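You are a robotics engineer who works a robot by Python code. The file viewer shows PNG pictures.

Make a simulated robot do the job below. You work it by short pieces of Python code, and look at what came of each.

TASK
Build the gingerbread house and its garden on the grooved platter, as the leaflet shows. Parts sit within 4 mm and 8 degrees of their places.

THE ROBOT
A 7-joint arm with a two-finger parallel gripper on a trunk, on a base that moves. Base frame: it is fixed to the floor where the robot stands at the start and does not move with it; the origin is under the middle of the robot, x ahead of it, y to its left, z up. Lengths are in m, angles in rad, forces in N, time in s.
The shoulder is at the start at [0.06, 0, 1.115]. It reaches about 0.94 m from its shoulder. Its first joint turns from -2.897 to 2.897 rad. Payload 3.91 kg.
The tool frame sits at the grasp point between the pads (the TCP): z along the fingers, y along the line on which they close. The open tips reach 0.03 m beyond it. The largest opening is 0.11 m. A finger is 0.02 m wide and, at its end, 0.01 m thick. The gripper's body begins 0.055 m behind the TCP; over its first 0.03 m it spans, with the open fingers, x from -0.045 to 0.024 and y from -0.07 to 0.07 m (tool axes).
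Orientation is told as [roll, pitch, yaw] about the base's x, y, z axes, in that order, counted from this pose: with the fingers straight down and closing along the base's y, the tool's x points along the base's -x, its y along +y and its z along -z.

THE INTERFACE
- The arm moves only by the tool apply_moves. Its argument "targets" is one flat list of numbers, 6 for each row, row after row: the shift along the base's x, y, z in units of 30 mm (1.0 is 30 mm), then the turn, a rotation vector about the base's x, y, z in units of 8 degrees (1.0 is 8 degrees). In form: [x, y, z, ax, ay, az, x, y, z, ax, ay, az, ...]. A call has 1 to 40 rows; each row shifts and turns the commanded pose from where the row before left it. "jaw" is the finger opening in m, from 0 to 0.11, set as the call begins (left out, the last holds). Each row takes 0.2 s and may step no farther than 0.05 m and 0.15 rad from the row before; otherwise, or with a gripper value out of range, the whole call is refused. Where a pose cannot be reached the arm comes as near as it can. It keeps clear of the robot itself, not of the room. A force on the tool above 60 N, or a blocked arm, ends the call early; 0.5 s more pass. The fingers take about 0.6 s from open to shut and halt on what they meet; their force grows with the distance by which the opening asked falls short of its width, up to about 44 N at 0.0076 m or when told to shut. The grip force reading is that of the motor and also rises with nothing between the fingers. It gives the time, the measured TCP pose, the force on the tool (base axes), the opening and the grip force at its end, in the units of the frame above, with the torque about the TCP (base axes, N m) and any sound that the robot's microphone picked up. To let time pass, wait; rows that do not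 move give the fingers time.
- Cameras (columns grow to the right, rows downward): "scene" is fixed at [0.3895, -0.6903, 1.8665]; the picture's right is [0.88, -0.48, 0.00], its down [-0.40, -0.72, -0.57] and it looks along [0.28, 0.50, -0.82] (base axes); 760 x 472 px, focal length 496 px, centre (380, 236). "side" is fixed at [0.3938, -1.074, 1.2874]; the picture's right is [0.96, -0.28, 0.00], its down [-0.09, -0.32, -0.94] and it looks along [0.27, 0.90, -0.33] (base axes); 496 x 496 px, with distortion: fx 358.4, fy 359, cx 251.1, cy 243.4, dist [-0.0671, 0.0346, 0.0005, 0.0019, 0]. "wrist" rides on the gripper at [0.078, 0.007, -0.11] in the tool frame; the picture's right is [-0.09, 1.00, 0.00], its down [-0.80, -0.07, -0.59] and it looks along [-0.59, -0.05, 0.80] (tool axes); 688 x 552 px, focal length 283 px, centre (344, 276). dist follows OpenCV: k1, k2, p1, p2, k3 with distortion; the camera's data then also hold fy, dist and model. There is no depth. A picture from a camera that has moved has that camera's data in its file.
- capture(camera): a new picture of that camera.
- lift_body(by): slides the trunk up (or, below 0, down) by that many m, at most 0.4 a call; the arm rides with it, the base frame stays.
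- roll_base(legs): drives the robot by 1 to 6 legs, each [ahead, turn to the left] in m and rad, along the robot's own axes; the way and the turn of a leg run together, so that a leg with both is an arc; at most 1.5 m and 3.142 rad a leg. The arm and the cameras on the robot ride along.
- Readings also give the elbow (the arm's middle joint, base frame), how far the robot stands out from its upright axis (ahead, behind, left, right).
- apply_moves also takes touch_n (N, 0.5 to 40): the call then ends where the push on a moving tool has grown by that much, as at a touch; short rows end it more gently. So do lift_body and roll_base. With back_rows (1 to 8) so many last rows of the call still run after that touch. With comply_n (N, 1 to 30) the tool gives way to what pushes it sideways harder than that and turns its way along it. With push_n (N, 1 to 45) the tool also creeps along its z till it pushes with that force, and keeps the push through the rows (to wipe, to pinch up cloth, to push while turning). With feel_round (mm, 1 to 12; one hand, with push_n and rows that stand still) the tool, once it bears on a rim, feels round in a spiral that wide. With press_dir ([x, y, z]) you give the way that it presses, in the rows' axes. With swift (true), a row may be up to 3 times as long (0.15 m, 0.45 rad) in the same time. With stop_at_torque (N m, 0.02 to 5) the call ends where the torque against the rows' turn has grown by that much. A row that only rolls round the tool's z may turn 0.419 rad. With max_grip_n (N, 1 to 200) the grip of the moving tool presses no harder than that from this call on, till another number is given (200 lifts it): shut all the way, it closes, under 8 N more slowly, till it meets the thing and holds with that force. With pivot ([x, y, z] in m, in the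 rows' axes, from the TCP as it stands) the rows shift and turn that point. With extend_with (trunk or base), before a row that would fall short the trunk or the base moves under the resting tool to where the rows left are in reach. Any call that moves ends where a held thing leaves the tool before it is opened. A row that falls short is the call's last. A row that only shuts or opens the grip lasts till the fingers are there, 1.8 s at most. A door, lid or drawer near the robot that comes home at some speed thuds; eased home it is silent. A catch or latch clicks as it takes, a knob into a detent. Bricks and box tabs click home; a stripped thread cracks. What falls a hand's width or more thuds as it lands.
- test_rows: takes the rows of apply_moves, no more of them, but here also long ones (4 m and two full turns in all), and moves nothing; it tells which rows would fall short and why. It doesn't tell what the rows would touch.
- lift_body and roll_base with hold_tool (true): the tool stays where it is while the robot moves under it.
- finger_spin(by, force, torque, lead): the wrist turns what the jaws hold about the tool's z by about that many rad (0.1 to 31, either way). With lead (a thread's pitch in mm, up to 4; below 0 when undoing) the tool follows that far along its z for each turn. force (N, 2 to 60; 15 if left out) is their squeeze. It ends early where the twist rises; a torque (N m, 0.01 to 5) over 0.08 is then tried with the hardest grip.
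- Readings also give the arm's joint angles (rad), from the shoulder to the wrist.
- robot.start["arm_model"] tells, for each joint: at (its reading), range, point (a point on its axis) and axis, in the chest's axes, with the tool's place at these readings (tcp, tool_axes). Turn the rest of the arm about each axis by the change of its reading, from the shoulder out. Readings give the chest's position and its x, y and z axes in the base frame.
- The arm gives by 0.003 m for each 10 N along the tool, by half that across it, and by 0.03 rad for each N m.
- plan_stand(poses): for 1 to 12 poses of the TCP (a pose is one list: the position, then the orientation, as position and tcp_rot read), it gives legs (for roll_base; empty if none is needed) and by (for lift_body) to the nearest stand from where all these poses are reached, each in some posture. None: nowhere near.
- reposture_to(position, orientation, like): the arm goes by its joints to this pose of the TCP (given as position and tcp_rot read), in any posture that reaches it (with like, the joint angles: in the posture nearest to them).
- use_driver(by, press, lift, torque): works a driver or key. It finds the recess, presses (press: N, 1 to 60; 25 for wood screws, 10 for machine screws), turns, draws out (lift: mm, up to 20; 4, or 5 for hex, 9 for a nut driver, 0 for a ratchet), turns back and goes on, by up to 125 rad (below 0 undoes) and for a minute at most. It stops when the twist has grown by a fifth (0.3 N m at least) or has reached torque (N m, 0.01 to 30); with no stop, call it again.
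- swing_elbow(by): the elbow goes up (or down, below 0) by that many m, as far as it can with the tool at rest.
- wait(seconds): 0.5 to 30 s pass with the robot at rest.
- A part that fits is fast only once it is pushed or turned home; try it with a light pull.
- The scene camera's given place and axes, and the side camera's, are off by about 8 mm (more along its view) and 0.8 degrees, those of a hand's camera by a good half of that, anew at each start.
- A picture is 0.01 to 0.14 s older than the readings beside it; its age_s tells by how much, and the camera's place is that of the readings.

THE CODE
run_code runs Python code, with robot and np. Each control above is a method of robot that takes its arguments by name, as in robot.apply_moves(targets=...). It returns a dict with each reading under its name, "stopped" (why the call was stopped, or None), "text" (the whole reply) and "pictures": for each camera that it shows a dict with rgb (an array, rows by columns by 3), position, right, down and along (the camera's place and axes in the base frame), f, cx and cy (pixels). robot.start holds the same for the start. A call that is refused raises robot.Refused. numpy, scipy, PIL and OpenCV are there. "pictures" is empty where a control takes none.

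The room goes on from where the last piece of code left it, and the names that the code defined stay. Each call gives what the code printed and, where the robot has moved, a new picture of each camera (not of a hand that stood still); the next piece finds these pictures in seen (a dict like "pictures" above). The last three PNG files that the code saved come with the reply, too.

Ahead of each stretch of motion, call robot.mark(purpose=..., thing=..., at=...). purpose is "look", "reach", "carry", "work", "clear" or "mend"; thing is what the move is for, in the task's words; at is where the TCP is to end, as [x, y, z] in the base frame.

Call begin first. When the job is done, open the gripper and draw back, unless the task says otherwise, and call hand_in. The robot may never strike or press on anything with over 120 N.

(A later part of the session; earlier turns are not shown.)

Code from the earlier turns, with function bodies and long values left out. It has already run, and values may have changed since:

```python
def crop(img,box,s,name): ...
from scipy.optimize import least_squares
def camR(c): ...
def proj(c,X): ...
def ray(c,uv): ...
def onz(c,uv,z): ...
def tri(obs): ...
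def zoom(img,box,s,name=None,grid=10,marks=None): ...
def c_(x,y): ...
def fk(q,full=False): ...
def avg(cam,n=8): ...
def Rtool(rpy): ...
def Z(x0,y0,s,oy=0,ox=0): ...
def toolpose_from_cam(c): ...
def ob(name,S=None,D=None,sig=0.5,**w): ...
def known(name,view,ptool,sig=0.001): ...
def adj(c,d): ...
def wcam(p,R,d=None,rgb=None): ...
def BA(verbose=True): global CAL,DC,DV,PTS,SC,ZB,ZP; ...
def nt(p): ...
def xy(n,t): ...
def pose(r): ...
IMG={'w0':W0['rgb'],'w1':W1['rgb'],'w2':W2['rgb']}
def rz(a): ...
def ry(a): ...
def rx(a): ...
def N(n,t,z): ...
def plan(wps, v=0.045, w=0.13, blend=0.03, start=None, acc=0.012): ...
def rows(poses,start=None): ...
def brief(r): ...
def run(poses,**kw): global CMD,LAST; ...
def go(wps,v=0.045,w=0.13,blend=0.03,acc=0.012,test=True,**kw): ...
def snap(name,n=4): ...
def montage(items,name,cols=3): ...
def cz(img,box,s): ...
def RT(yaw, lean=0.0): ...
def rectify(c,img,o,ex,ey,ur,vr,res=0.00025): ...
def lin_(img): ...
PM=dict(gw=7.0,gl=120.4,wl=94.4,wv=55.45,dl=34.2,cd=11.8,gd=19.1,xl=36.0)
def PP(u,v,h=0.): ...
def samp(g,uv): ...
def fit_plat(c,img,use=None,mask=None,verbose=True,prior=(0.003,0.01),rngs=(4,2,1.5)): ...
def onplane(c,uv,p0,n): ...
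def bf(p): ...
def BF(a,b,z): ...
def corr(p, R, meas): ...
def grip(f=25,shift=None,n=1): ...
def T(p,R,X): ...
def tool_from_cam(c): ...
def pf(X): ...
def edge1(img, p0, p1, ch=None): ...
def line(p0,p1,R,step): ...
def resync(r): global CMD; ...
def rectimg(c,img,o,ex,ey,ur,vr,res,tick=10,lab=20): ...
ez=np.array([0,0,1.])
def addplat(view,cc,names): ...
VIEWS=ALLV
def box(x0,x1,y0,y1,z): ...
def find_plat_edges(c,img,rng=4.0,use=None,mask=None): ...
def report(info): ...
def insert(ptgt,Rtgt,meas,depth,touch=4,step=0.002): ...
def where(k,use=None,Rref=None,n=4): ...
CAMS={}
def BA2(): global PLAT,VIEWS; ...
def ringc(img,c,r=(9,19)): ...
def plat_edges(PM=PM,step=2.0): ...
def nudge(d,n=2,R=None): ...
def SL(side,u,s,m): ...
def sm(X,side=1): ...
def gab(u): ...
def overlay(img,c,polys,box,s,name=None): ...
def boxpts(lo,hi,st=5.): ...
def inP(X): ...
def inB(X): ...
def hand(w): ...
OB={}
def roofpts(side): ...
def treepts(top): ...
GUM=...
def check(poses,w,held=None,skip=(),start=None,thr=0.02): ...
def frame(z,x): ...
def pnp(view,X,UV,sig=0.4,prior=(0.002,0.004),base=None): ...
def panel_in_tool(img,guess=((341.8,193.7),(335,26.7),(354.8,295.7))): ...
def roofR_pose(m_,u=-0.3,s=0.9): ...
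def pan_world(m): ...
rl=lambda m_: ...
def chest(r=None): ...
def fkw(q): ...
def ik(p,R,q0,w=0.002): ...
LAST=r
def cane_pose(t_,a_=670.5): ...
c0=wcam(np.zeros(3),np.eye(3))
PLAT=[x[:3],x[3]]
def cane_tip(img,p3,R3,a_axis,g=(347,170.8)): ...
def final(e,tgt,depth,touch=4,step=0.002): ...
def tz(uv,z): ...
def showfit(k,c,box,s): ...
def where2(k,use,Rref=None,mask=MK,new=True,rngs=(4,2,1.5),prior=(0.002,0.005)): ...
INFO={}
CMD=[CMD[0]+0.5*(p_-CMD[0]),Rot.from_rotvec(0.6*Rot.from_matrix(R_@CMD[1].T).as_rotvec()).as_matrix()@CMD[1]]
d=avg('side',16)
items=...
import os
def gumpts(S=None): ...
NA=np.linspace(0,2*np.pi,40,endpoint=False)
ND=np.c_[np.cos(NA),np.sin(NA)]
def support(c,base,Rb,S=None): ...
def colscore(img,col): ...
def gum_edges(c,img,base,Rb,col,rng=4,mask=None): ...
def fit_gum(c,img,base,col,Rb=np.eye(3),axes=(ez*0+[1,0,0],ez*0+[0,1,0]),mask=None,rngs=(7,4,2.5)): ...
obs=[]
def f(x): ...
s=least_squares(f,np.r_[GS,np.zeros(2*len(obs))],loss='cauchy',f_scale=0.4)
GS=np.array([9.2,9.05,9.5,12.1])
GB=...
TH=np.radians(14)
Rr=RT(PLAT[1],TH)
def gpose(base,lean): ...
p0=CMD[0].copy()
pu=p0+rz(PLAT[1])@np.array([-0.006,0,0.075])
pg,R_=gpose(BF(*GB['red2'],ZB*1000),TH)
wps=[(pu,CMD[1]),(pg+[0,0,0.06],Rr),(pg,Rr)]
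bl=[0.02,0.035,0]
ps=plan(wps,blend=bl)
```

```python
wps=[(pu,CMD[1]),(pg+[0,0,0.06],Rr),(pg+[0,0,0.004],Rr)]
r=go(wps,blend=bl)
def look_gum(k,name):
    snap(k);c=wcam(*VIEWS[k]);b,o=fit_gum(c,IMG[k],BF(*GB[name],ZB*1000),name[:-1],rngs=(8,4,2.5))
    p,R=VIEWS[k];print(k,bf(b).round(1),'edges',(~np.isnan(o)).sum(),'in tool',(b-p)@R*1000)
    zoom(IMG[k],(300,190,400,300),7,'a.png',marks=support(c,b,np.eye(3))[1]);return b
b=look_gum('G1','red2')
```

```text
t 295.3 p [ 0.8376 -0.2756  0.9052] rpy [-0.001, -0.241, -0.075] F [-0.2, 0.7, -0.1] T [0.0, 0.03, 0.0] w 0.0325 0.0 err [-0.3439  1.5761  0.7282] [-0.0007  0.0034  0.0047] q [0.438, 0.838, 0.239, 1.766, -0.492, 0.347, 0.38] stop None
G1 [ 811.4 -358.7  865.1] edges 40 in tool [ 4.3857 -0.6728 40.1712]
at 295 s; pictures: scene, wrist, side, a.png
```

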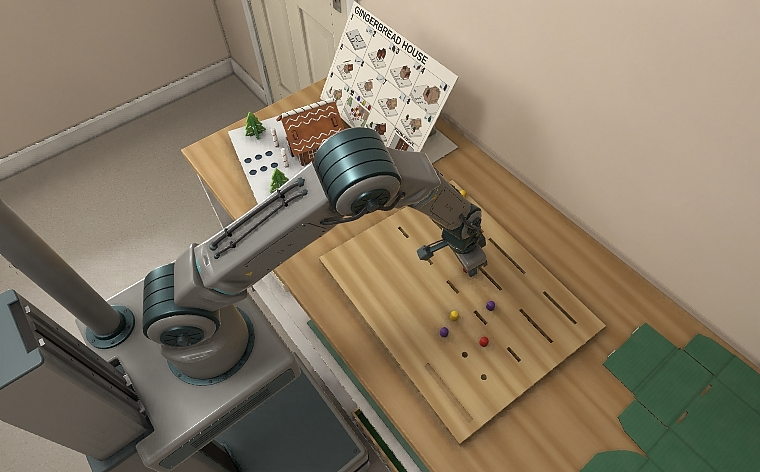

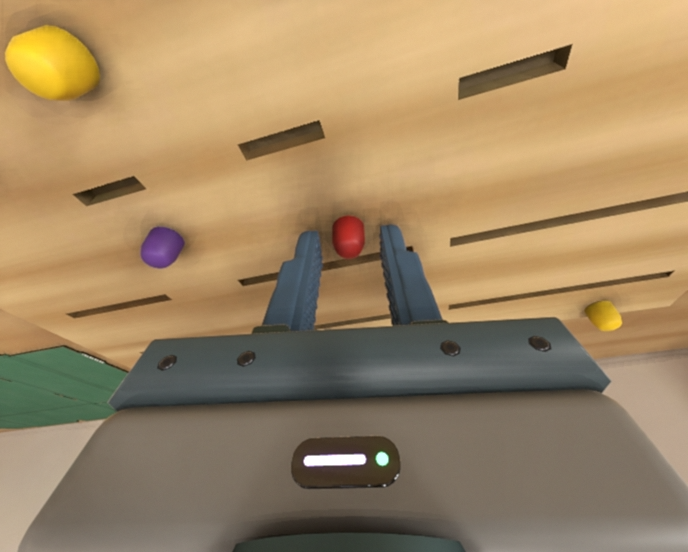

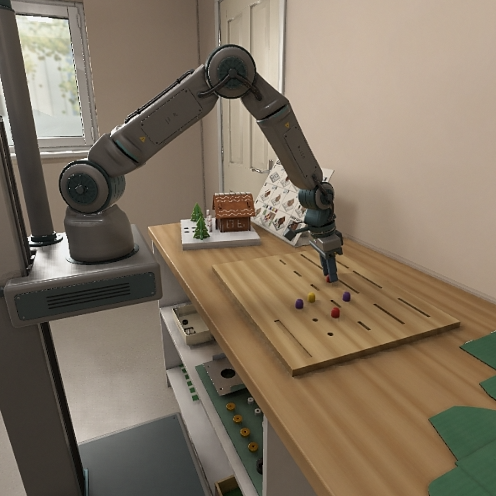

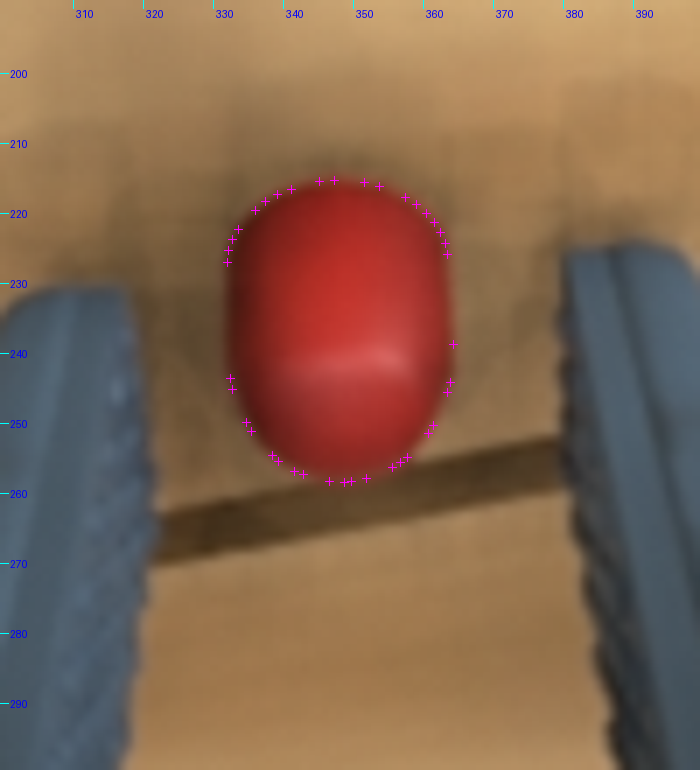

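```python
def take_gum(k,b,lean,col):
    pg,_=gpose(b,lean);sh=pg-pose(LAST)[0];print('shift',sh*1000)
    p1=CMD[0]+sh
    r=run([(CMD[0]+sh*0.7,CMD[1]),(p1,CMD[1])]+[(p1,CMD[1])]*4,jaw=0.0,max_grip_n=10)
    snap(k);p,R=VIEWS[k];c=wcam(p,R)
    b2,o=fit_gum(c,IMG[k],b,col,rngs=(4,2.5),mask=MKG)
    print(k,bf(b2).round(1),'edges',(~np.isnan(o)).sum(),'in tool',(b2-p)@R*1000,'lowest corner over board',(T(p,R,[[10,0,30]])[0,2]-ZB)*1000)
    zoom(IMG[k],(300,190,400,300),7,'a.png',marks=support(c,b2,np.eye(3))[1])
    return (b2-p)@R,R.T
MKG=np.zeros((552,688),bool);MKG[226:335,:333]=True;MKG[226:335,364:]=True
Bt,Rt_=take_gum('G1c',b,TH,'red')
zoom(IMG['G1'],(0,15,110,110),7,'b.png')
```

```text
shift [ 0.4438 -0.7243 -4.7282]
t 296.7 p [ 0.8378 -0.2783  0.902 ] rpy [0.007, -0.243, -0.076] F [0.1, 0.1, -1.6] T [0.03, 0.0, 0.04] w 0.0175 11.4 err [-0.5877 -0.3996  2.2565] [0.0069 0.0008 0.0056] q [0.443, 0.843, 0.239, 1.768, -0.492, 0.337, 0.379] stop None
   ['mean force: [0.15, 0.18, 0.1]']
G1c [ 812.3 -360.7  865.1] edges 26 in tool [ 2.823  -0.1125 37.2722] lowest corner over board 5.3322696510682555
at 297 s; pictures: scene, wrist, side, a.png, b.png
```

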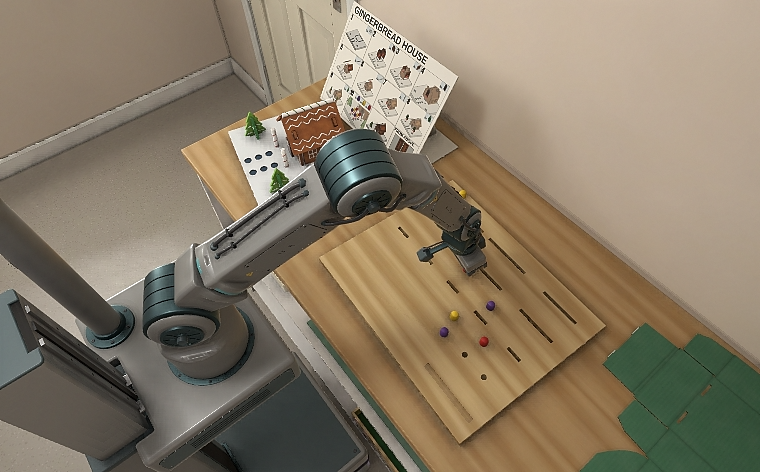

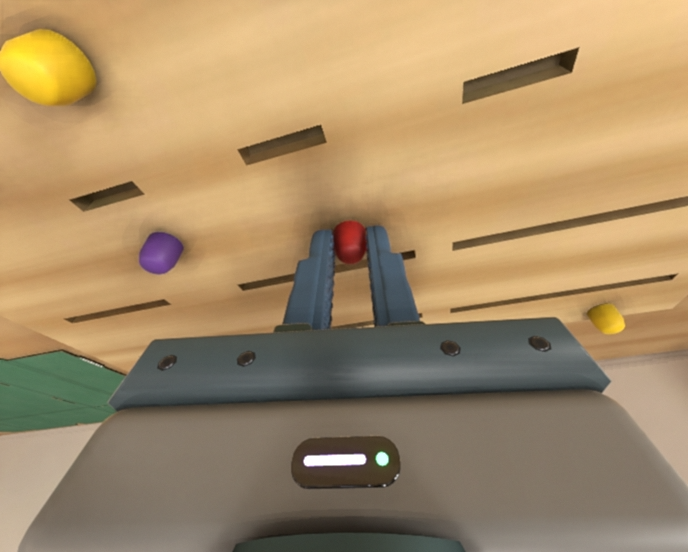

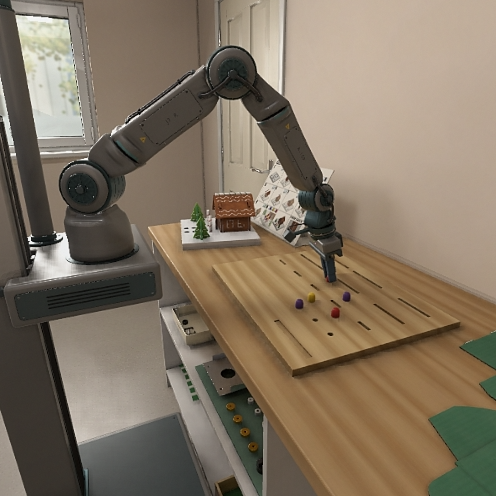

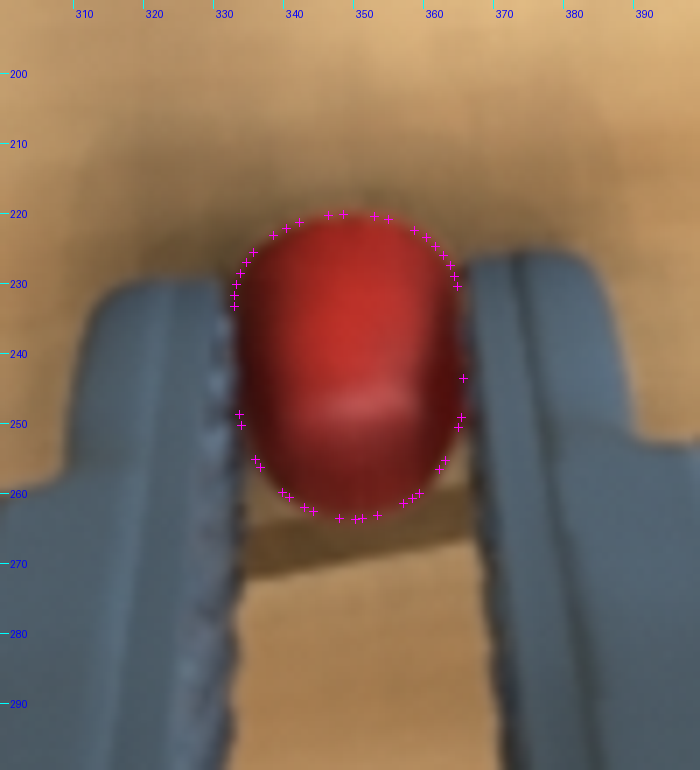

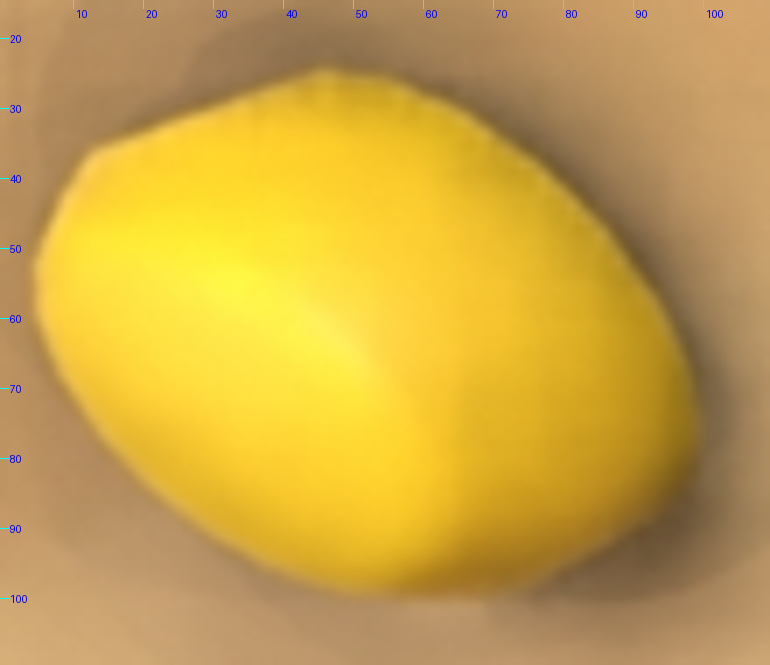

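```python
def gum_path(u,v,R,Bt,hov=4.0):
    p0=CMD[0].copy();pt=PP(u,v,hov)-R@Bt;q=pf(pt)[0]
    if v>0: wps=[(p0+[0,0,0.05],R),(PP(q[0]-5,-135,140),R),(PP(q[0],v-25,135),R),(PP(q[0],q[1],85),R),(pt,R)];bl=[0.03,0.06,0.04,0.03,0]
    else: wps=[(p0+[0,0,0.05],R),(PP(q[0]-5,-140,140),R),(PP(q[0],v-8,135),R),(PP(q[0],q[1],85),R),(pt,R)];bl=[0.03,0.05,0.04,0.03,0]
    return wps,bl,pt
heldG=(gumpts()[::3]@Rt_.T+Bt)*1000
wps,bl,pt=gum_path(-125,24,Rr,Bt)
ps=plan(wps,blend=bl);print(len(ps));check(ps,18,held=heldG,skip=['red2','board','platter'],thr=0.03)
print(robot.test_rows(targets=rows(ps))['text'])
```

```text
22
clearances <30mm: {'roofL': (np.float64(15.7), 'row 22/22', array([-57., -14., -62.])), 'roofR': (np.float64(15.8), 'row 21/22', array([-57., -25., -62.])), 'rod': (np.float64(19.7), 'row 21/22', array([-57., -19., -62.])), 'caneL': (np.float64(13.8), 'row 22/22', array([-10.,  12.,  30.])), 'lR': (np.float64(29.9), 'row 15/22', array([11.,  3., 35.]))}
every row is in reach
at 297 s; pictures: scene, wrist, side
```

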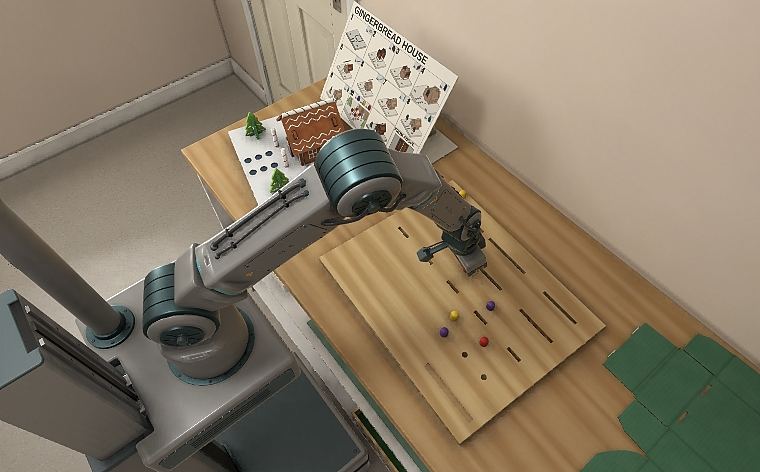

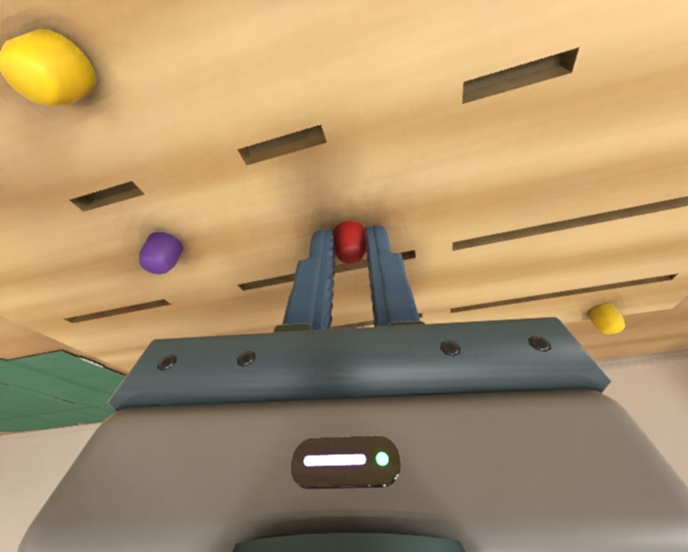

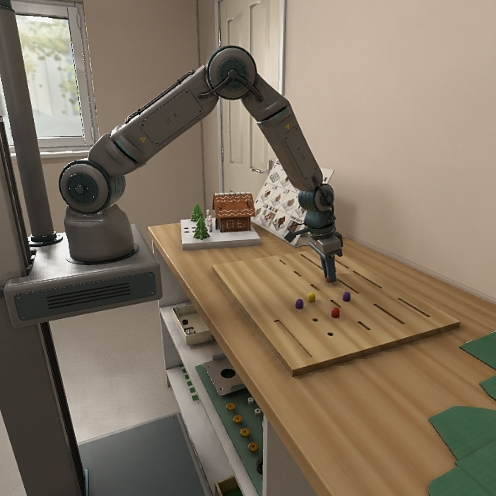

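```python
robot.mark(purpose='carry',thing='red gumdrop to the left recess nearest the house',at=list(map(float,pt-[0,0,0.007])))
wps,bl,pt=gum_path(-125,24,Rr,Bt,hov=5)
r=go(wps,blend=bl)
del OB['red2']
MK3=np.zeros((552,688),bool);MK3[222:335,300:395]=True;MK3[250:335,280:425]=True;MK3[214:230,328:368]=True
def gum_meas(k,use,col,Bt,Rt_,Rref):
    m=where2(k,use,Rref,mask=MK3);p,R=m
    b,o=fit_gum(c0,IMG[k],Bt,col,Rb=Rt_,axes=(Rt_[:,0],Rt_[:,1]),rngs=(4,2.5),mask=MKG)
    e=pf(p+R@b)[0];print('in tool',b*1000,'edges',(~np.isnan(o)).sum(),'gumdrop base',e,'reading',pf(VIEWS[k][0]+VIEWS[k][1]@b)[0])
    zoom(IMG[k],(200,90,500,300),5,'a.png',marks=np.r_[INFO[k][1],support(c0,b,Rt_)[1]]);return e
e=gum_meas('G1h',['L1','L2','L3','R1','R2','R3'],'red',Bt,Rt_,Rr)
```

```text
t 301.5 p [0.5745 0.3016 0.9209] rpy [0.005, -0.243, -0.076] F [-0.6, 0.4, -0.7] T [0.02, 0.0, -0.02] w 0.0175 11.7 err [-0.0179  1.2721  3.7511] [0.0049 0.001  0.0052] q [-0.906, 0.904, 0.087, 1.522, -0.476, 0.677, 1.559] stop None
G1h n 162 ['L1', 'L2', 'L3', 'R1', 'R2', 'R3'] mad 0.05 d [-0.244  -0.7888 -0.8064] bias -0.4 tool in platter [-131.6485   24.6617   44.7033] [0.0063 0.0017 0.0049]
in tool [ 3.1455 -0.0932 37.1924] edges 20 gumdrop base [-125.7827   24.8253    7.8421] reading [-125.5017   25.4953    8.7425]
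at 301 s; pictures: scene, wrist, side, a.png
```

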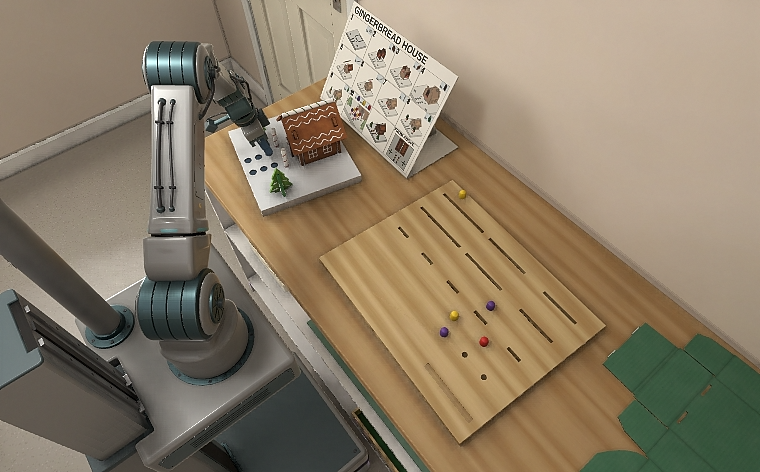

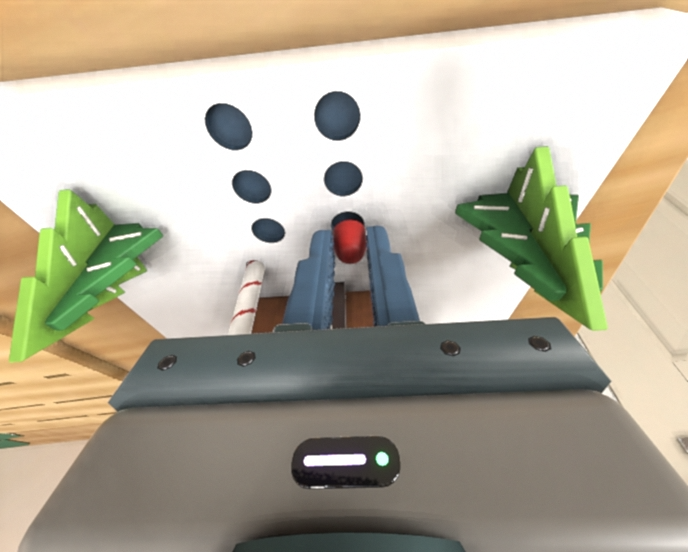

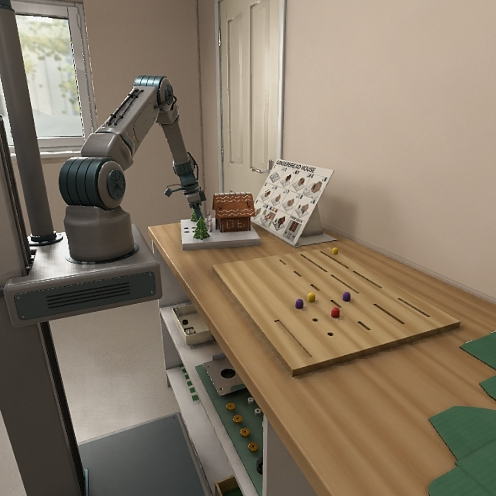

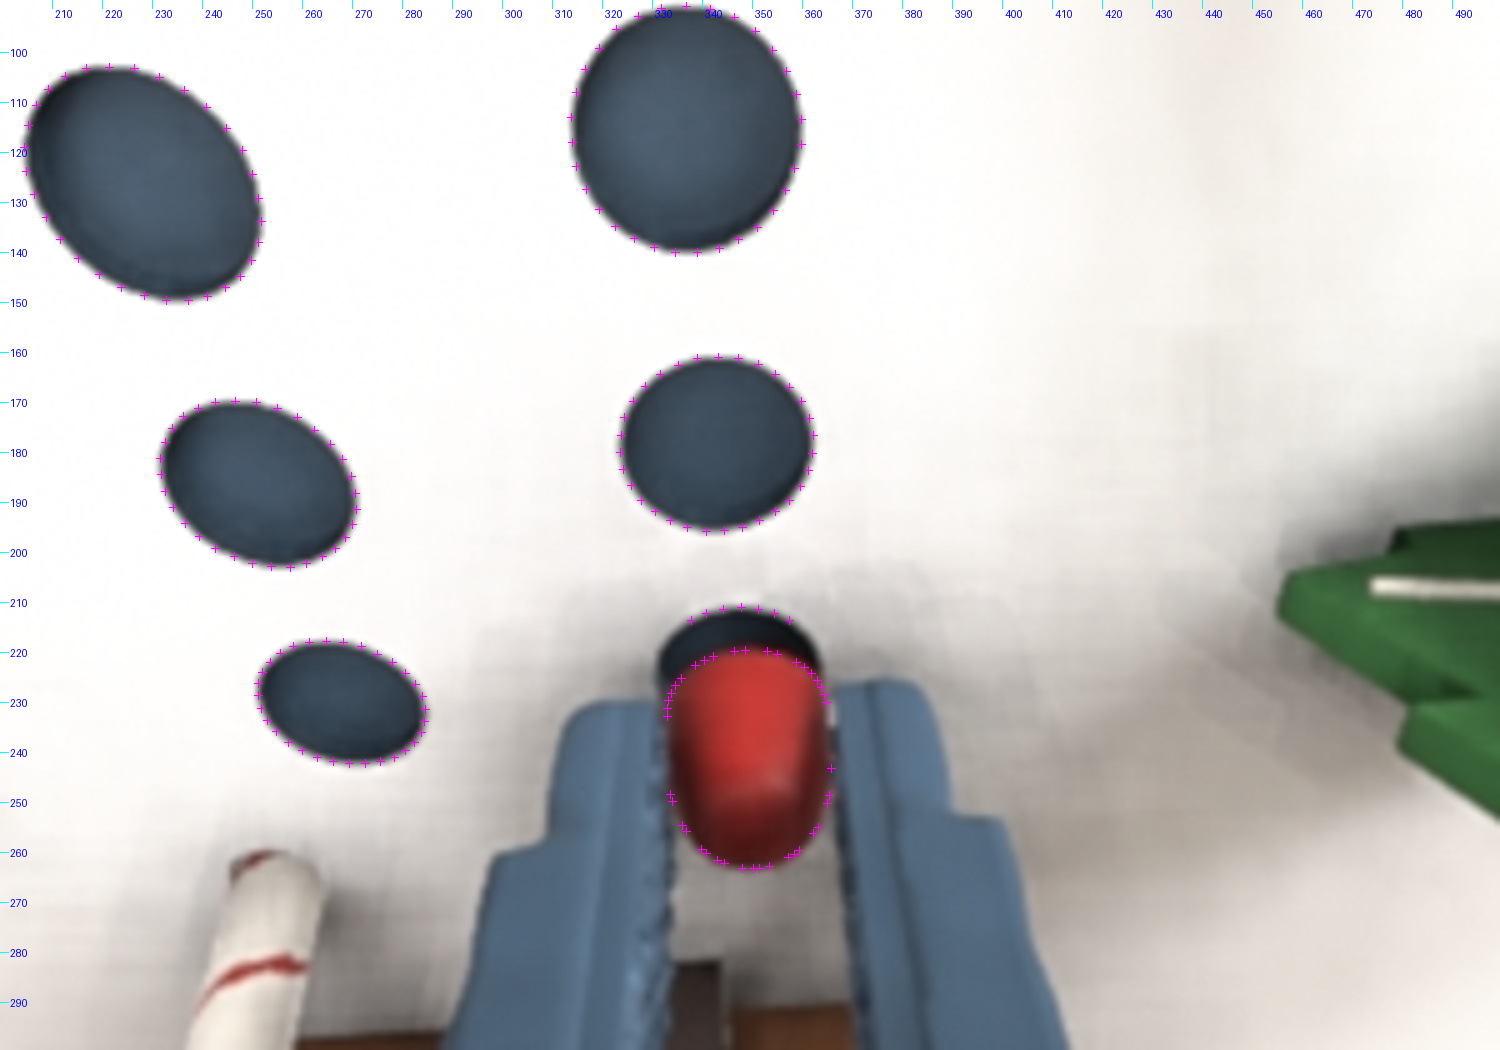

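```python
r=final(e,(-125,24),0.0135,touch=2.5)
e=gum_meas('G1i',['L1','L2','L3','R1','R2','R3'],'red',Bt,Rt_,Rr)
zoom(IMG['G1i'],(305,200,395,275),12,'a.png')
```

```text
t 303.4 p [0.575  0.2997 0.9102] rpy [0.005, -0.243, -0.076] F [0.2, 0.3, 0.9] T [-0.03, 0.02, -0.01] w 0.0175 11.2 err [0. 0. 0.] [0. 0. 0.] q [-0.911, 0.92, 0.08, 1.524, -0.48, 0.66, 1.564] stop stopped in row 7: the force on the tool changed by as much as was asked; the commanded pose now lies on the row's line, as far along as the tool got
   ["stopped in row 7: the force on the tool changed by as much as was asked; the commanded pose now lies on the row's line, as far along as the tool got"]
G1i n 155 ['L1', 'L2', 'R1', 'R2', 'R3'] mad 0.07 d [-0.616   0.1981  1.0331] bias -0.33 tool in platter [-131.4318   23.8095   35.8599] [0.007  0.0014 0.0048]
in tool [ 2.6782 -0.0447 37.3086] edges 19 gumdrop base [-125.0777   24.0478   -1.0003] reading [-124.3703   23.6922   -1.9576]
at 303 s; pictures: scene, wrist, side, a.png
```

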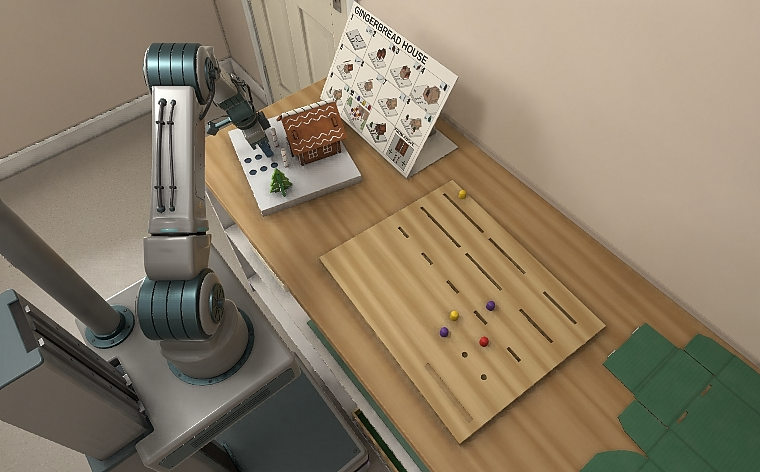

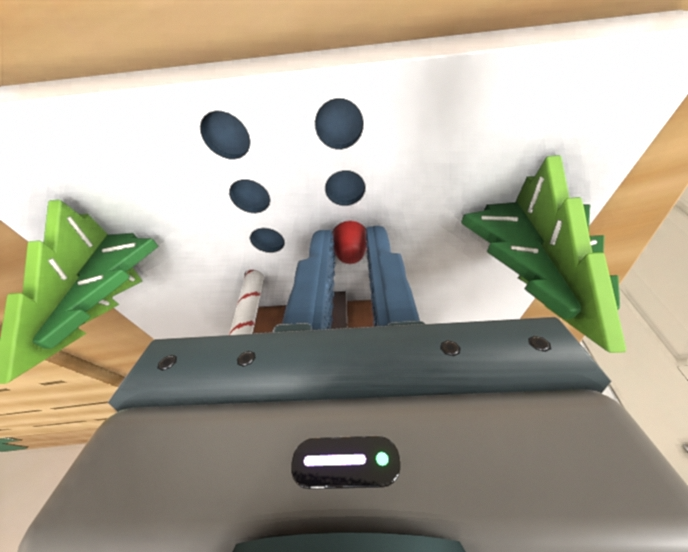

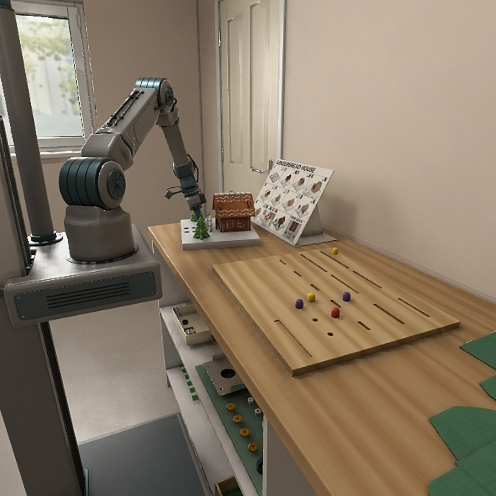

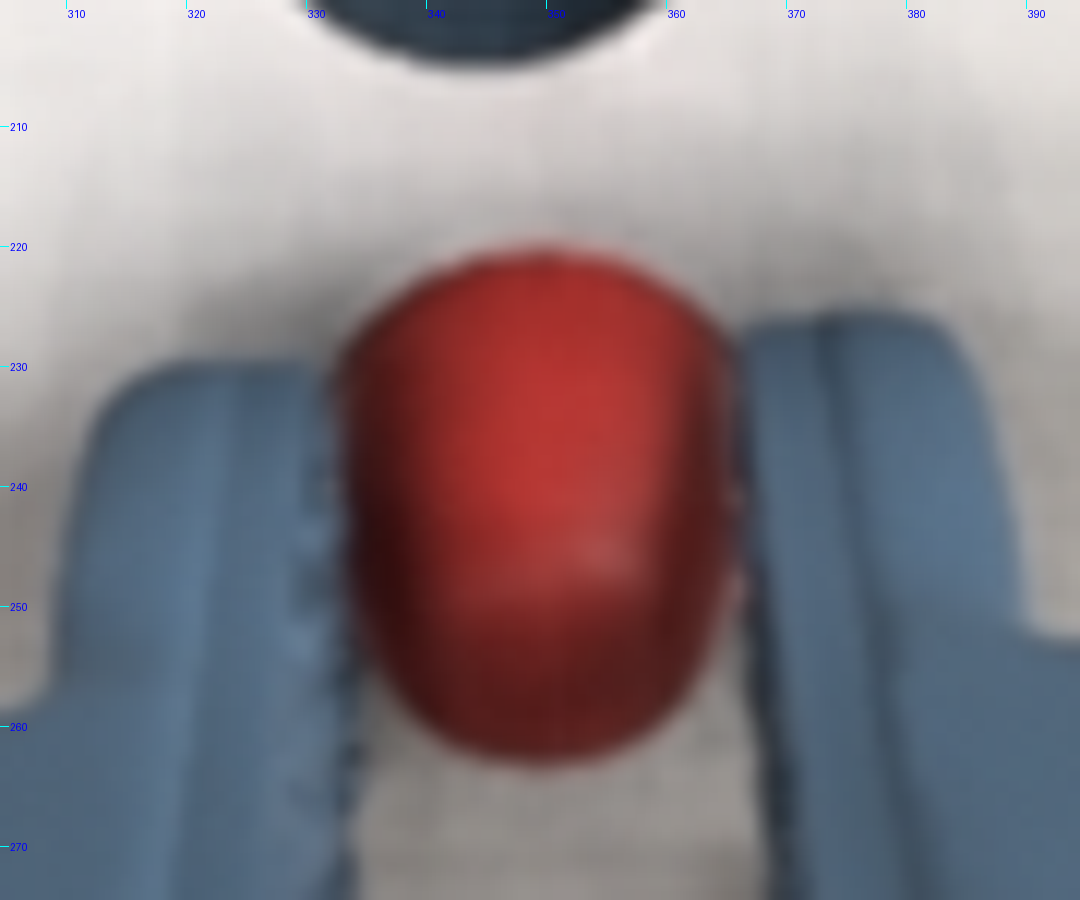

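```python
th=np.linspace(0,2*np.pi,60)
def circ(u,v,h,r=10.07): return inP(np.c_[u+r*np.cos(th),v+r*np.sin(th),np.full(60,h)])
its=[]
for k,(u,v) in [('L2k',(-185,24)),('L2k',(-155,24)),('L1k',(-185,-24)),('T2l',(-185,-24))]:
    cc=CAMS[k];c_=proj(cc,PP(u,v,0))[0].astype(int);box=(c_[0]-30,max(c_[1]-32,0),c_[0]+30,max(c_[1]-32,0)+64)
    im=np.clip((IMG[k].astype(float)-20)*3,0,255).astype(np.uint8)
    its.append(zoom(im,box,7));its.append(overlay(im,cc,[circ(u,v,-2),circ(u,v,-4)],box,7))
montage(its,'c.png',4)
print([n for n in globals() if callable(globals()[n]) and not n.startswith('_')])
```

```text
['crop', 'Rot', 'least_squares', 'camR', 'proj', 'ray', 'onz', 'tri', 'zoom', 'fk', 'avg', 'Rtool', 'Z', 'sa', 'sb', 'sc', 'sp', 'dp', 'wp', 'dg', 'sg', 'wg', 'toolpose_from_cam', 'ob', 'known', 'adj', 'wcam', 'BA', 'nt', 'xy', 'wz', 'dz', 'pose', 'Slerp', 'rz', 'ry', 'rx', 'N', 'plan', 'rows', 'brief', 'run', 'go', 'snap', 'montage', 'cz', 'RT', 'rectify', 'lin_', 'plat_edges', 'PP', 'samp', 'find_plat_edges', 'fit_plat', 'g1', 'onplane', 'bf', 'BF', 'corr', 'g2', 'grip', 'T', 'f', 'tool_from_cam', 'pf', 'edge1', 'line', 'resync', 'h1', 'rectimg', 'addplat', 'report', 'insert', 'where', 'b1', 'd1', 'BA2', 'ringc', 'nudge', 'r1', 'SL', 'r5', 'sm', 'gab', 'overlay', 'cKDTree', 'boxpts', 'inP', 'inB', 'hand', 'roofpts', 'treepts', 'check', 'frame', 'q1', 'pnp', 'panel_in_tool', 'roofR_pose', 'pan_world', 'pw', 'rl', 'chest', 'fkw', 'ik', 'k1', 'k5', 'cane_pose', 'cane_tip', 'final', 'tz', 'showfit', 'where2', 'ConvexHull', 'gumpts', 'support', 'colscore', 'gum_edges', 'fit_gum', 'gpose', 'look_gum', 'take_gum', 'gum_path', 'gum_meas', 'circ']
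at 303 s; pictures: c.png
```

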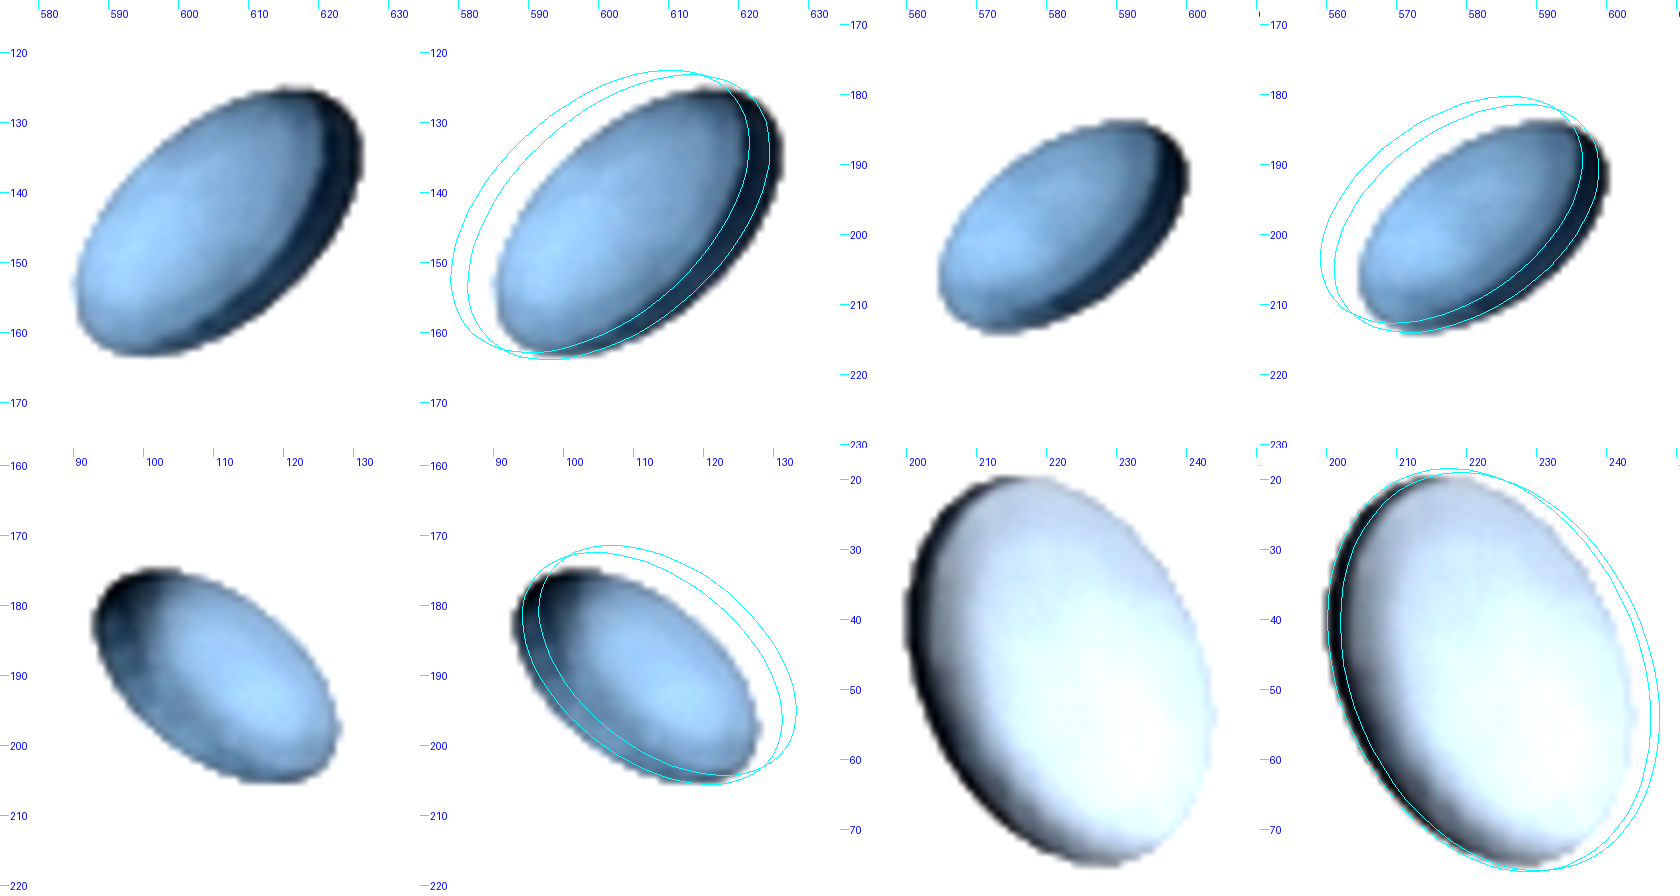

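```python
cc=CAMS['G1i']
print(proj(cc,PP(-135.07,24,0)),proj(CAMS['G1h'],PP(-135.07,24,0)))
for k in('G1c','G1h','G1i'):
    print(k,edge1(IMG[k],(349,216 if k=='G1h' else 213),(349.5,226)),edge1(IMG[k],(350,257),(350.5,269)))
print(edge1(IMG['G1h'],(347,205),(347.5,215)))
montage([zoom(IMG['G1h'],(325,205,375,270),14),overlay(IMG['G1i'],cc,[circ(-125,24,0)],(325,205,375,270),14)],'c.png',2)
```

```text
[[347.7577 220.3667]] [[345.9096 210.7614]]
G1c [349.2787 220.2466] [350.2539 263.094 ]
G1h [349.1701 219.4026] [350.2642 263.3409]
G1i [349.2803 220.2872] [350.2654 263.3691]
[347.3037 211.0746]
at 303 s; pictures: c.png
```

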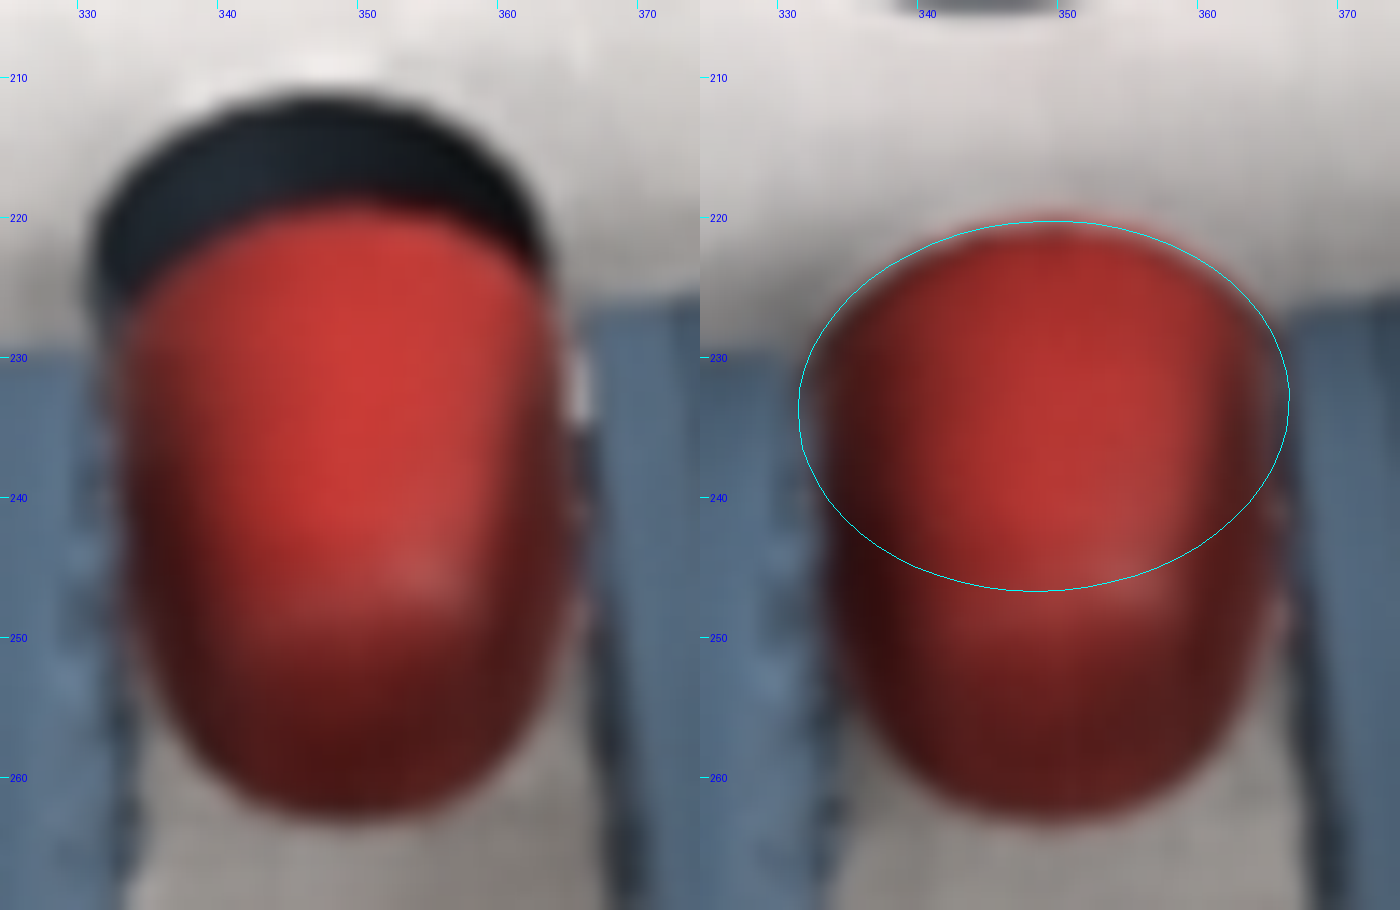

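```python
d=rz(PLAT[1])@np.array([1.1,-0.2,0.2])/1000;p1=CMD[0]+d
r=run([(p1,CMD[1])]*2+line(p1,p1-[0,0,0.007],CMD[1],0.0015),touch_n=2.5)
e=gum_meas('G1j',['L1','L2','L3','R1','R2','R3'],'red',Bt,Rt_,Rr)
overlay(IMG['G1j'],CAMS['G1j'],[circ(-125,24,0)],(305,200,395,275),10,'a.png')
```

```text
t 305.2 p [0.5755 0.302  0.908 ] rpy [0.005, -0.243, -0.076] F [-0.6, -0.8, 0.4] T [0.01, -0.05, -0.01] w 0.0175 11.7 err [0. 0. 0.] [0. 0. 0.] q [-0.909, 0.929, 0.079, 1.515, -0.478, 0.66, 1.562] stop stopped in row 7: the force on the tool changed by as much as was asked; the commanded pose now lies on the row's line, as far along as the tool got
   ["stopped in row 7: the force on the tool changed by as much as was asked; the commanded pose now lies on the row's line, as far along as the tool got"]
G1j n 155 ['L1', 'L2', 'R1', 'R2', 'R3'] mad 0.06 d [ 0.0464 -1.1573 -0.2588] bias -0.36 tool in platter [-130.4207   24.7354   32.287 ] [0.0058 0.0024 0.0048]
in tool [ 2.6886 -0.1738 37.3051] edges 5 gumdrop base [-124.1076   24.7971   -4.5786] reading [-124.0658   25.8957   -4.1573]
at 305 s; pictures: scene, wrist, side, a.png
```

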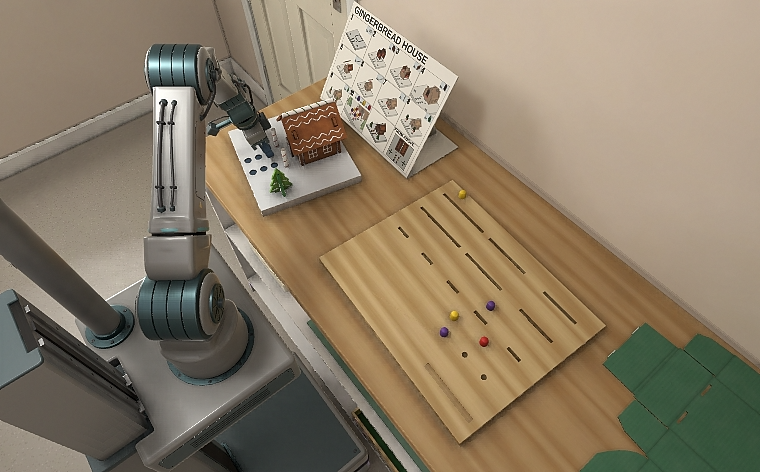

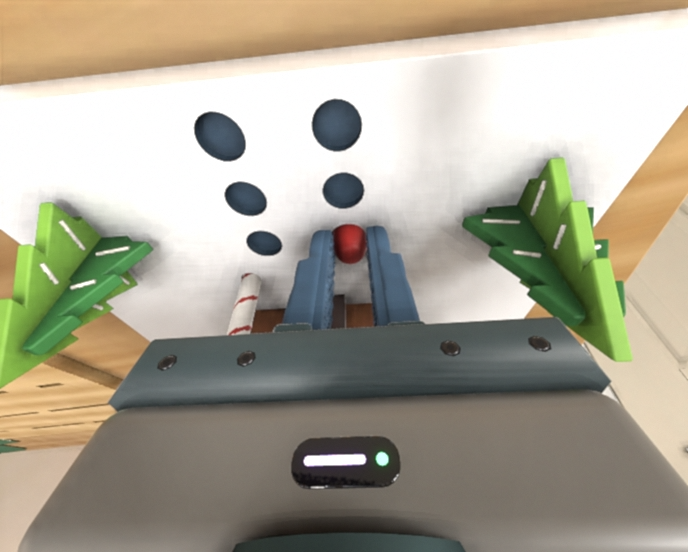

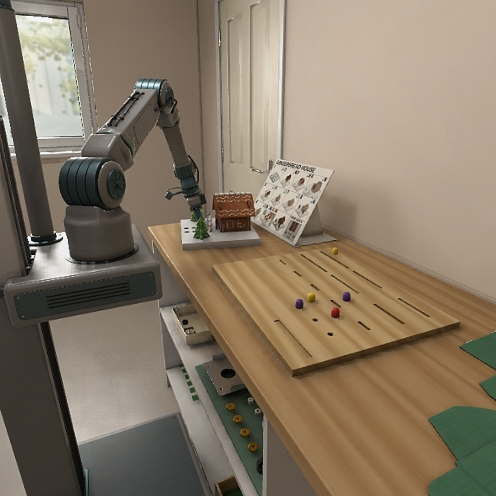

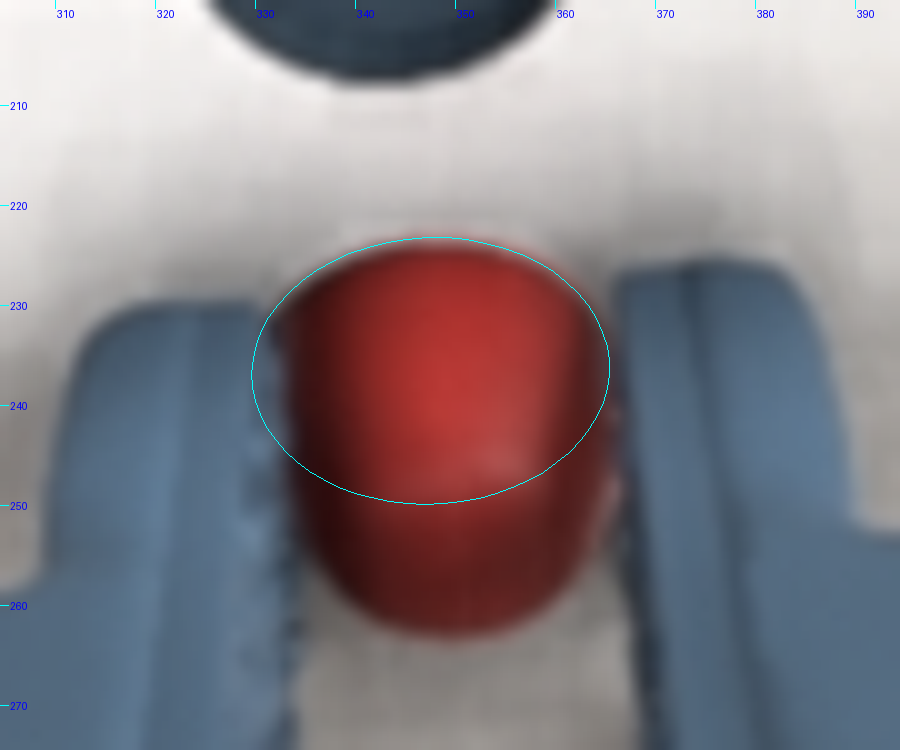

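```python
def leave_and_reach(thing_left,name,lean,k,thing,u,v):
    p0=CMD[0].copy();R0=CMD[1].copy();q=pf(p0)[0]
    robot.mark(purpose='clear',thing=thing_left,at=list(map(float,p0+[0,0,0.08])))
    r=run([(CMD[0],CMD[1])]*2,jaw=0.032)
    snap(k+'r')
    OB['g%d_%d'%(u,v)]=inP(gumpts()*1000+[u,v,-4])
    pg,R_=gpose(BF(*GB[name],ZB*1000),lean)
    robot.mark(purpose='reach',thing=thing,at=list(map(float,pg)))
    if v>0: wps=[(PP(q[0],q[1],85),R0),(PP(q[0],v-25,135),R0),(PP(q[0]-5,-135,140),R0)];bl=[0.03,0.04,0.06]
    else: wps=[(PP(q[0],q[1],85),R0),(PP(q[0],v-8,135),R0),(PP(q[0]-5,-140,140),R0)];bl=[0.03,0.04,0.05]
    wps+=[(pg+[0,0,0.06],R_),(pg+[0,0,0.003],R_)];bl+=[0.035,0]
    ps=plan(wps,blend=bl);print(len(ps));check(ps,32,thr=0.025,skip=['platter'])
    print(robot.test_rows(targets=rows(ps))['text'])
    zoom(IMG[k+'r'],(305,200,395,275),8,'b.png')
    return wps,bl
wps,bl=leave_and_reach('left red gumdrop','red1',TH,'G1','second red gumdrop',-125,24)
```

```text
t 305.8 p [0.5755 0.3022 0.908 ] rpy [0.005, -0.243, -0.076] F [0.2, -0.7, 0.7] T [-0.03, 0.0, 0.0] w 0.0317 0.1 err [0.  0.2 0. ] [0. 0. 0.] q [-0.911, 0.93, 0.079, 1.513, -0.478, 0.661, 1.562] stop None
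   ['mean force: [0.18, -0.34, 0.65]']
25
clearances <25mm: {'roofL': (np.float64(14.7), 'row 2/25', array([-57., -25., -62.])), 'board': (np.float64(7.1), 'row 25/25', array([10., 26., 30.])), 'red1': (np.float64(5.6), 'row 24/25', array([ 10., -16.,  30.])), 'roofR': (np.float64(14.9), 'row 2/25', array([-57., -25., -62.])), 'rod': (np.float64(18.7), 'row 2/25', array([-57., -25., -62.])), 'caneL': (np.float64(13.1), 'row 3/25', array([-10.,  16.,  30.])), 'g-125_24': (np.float64(4.9), 'row 1/25', array([  2., -16.,  30.]))}
every row is in reach
at 306 s; pictures: scene, wrist, side, b.png
```

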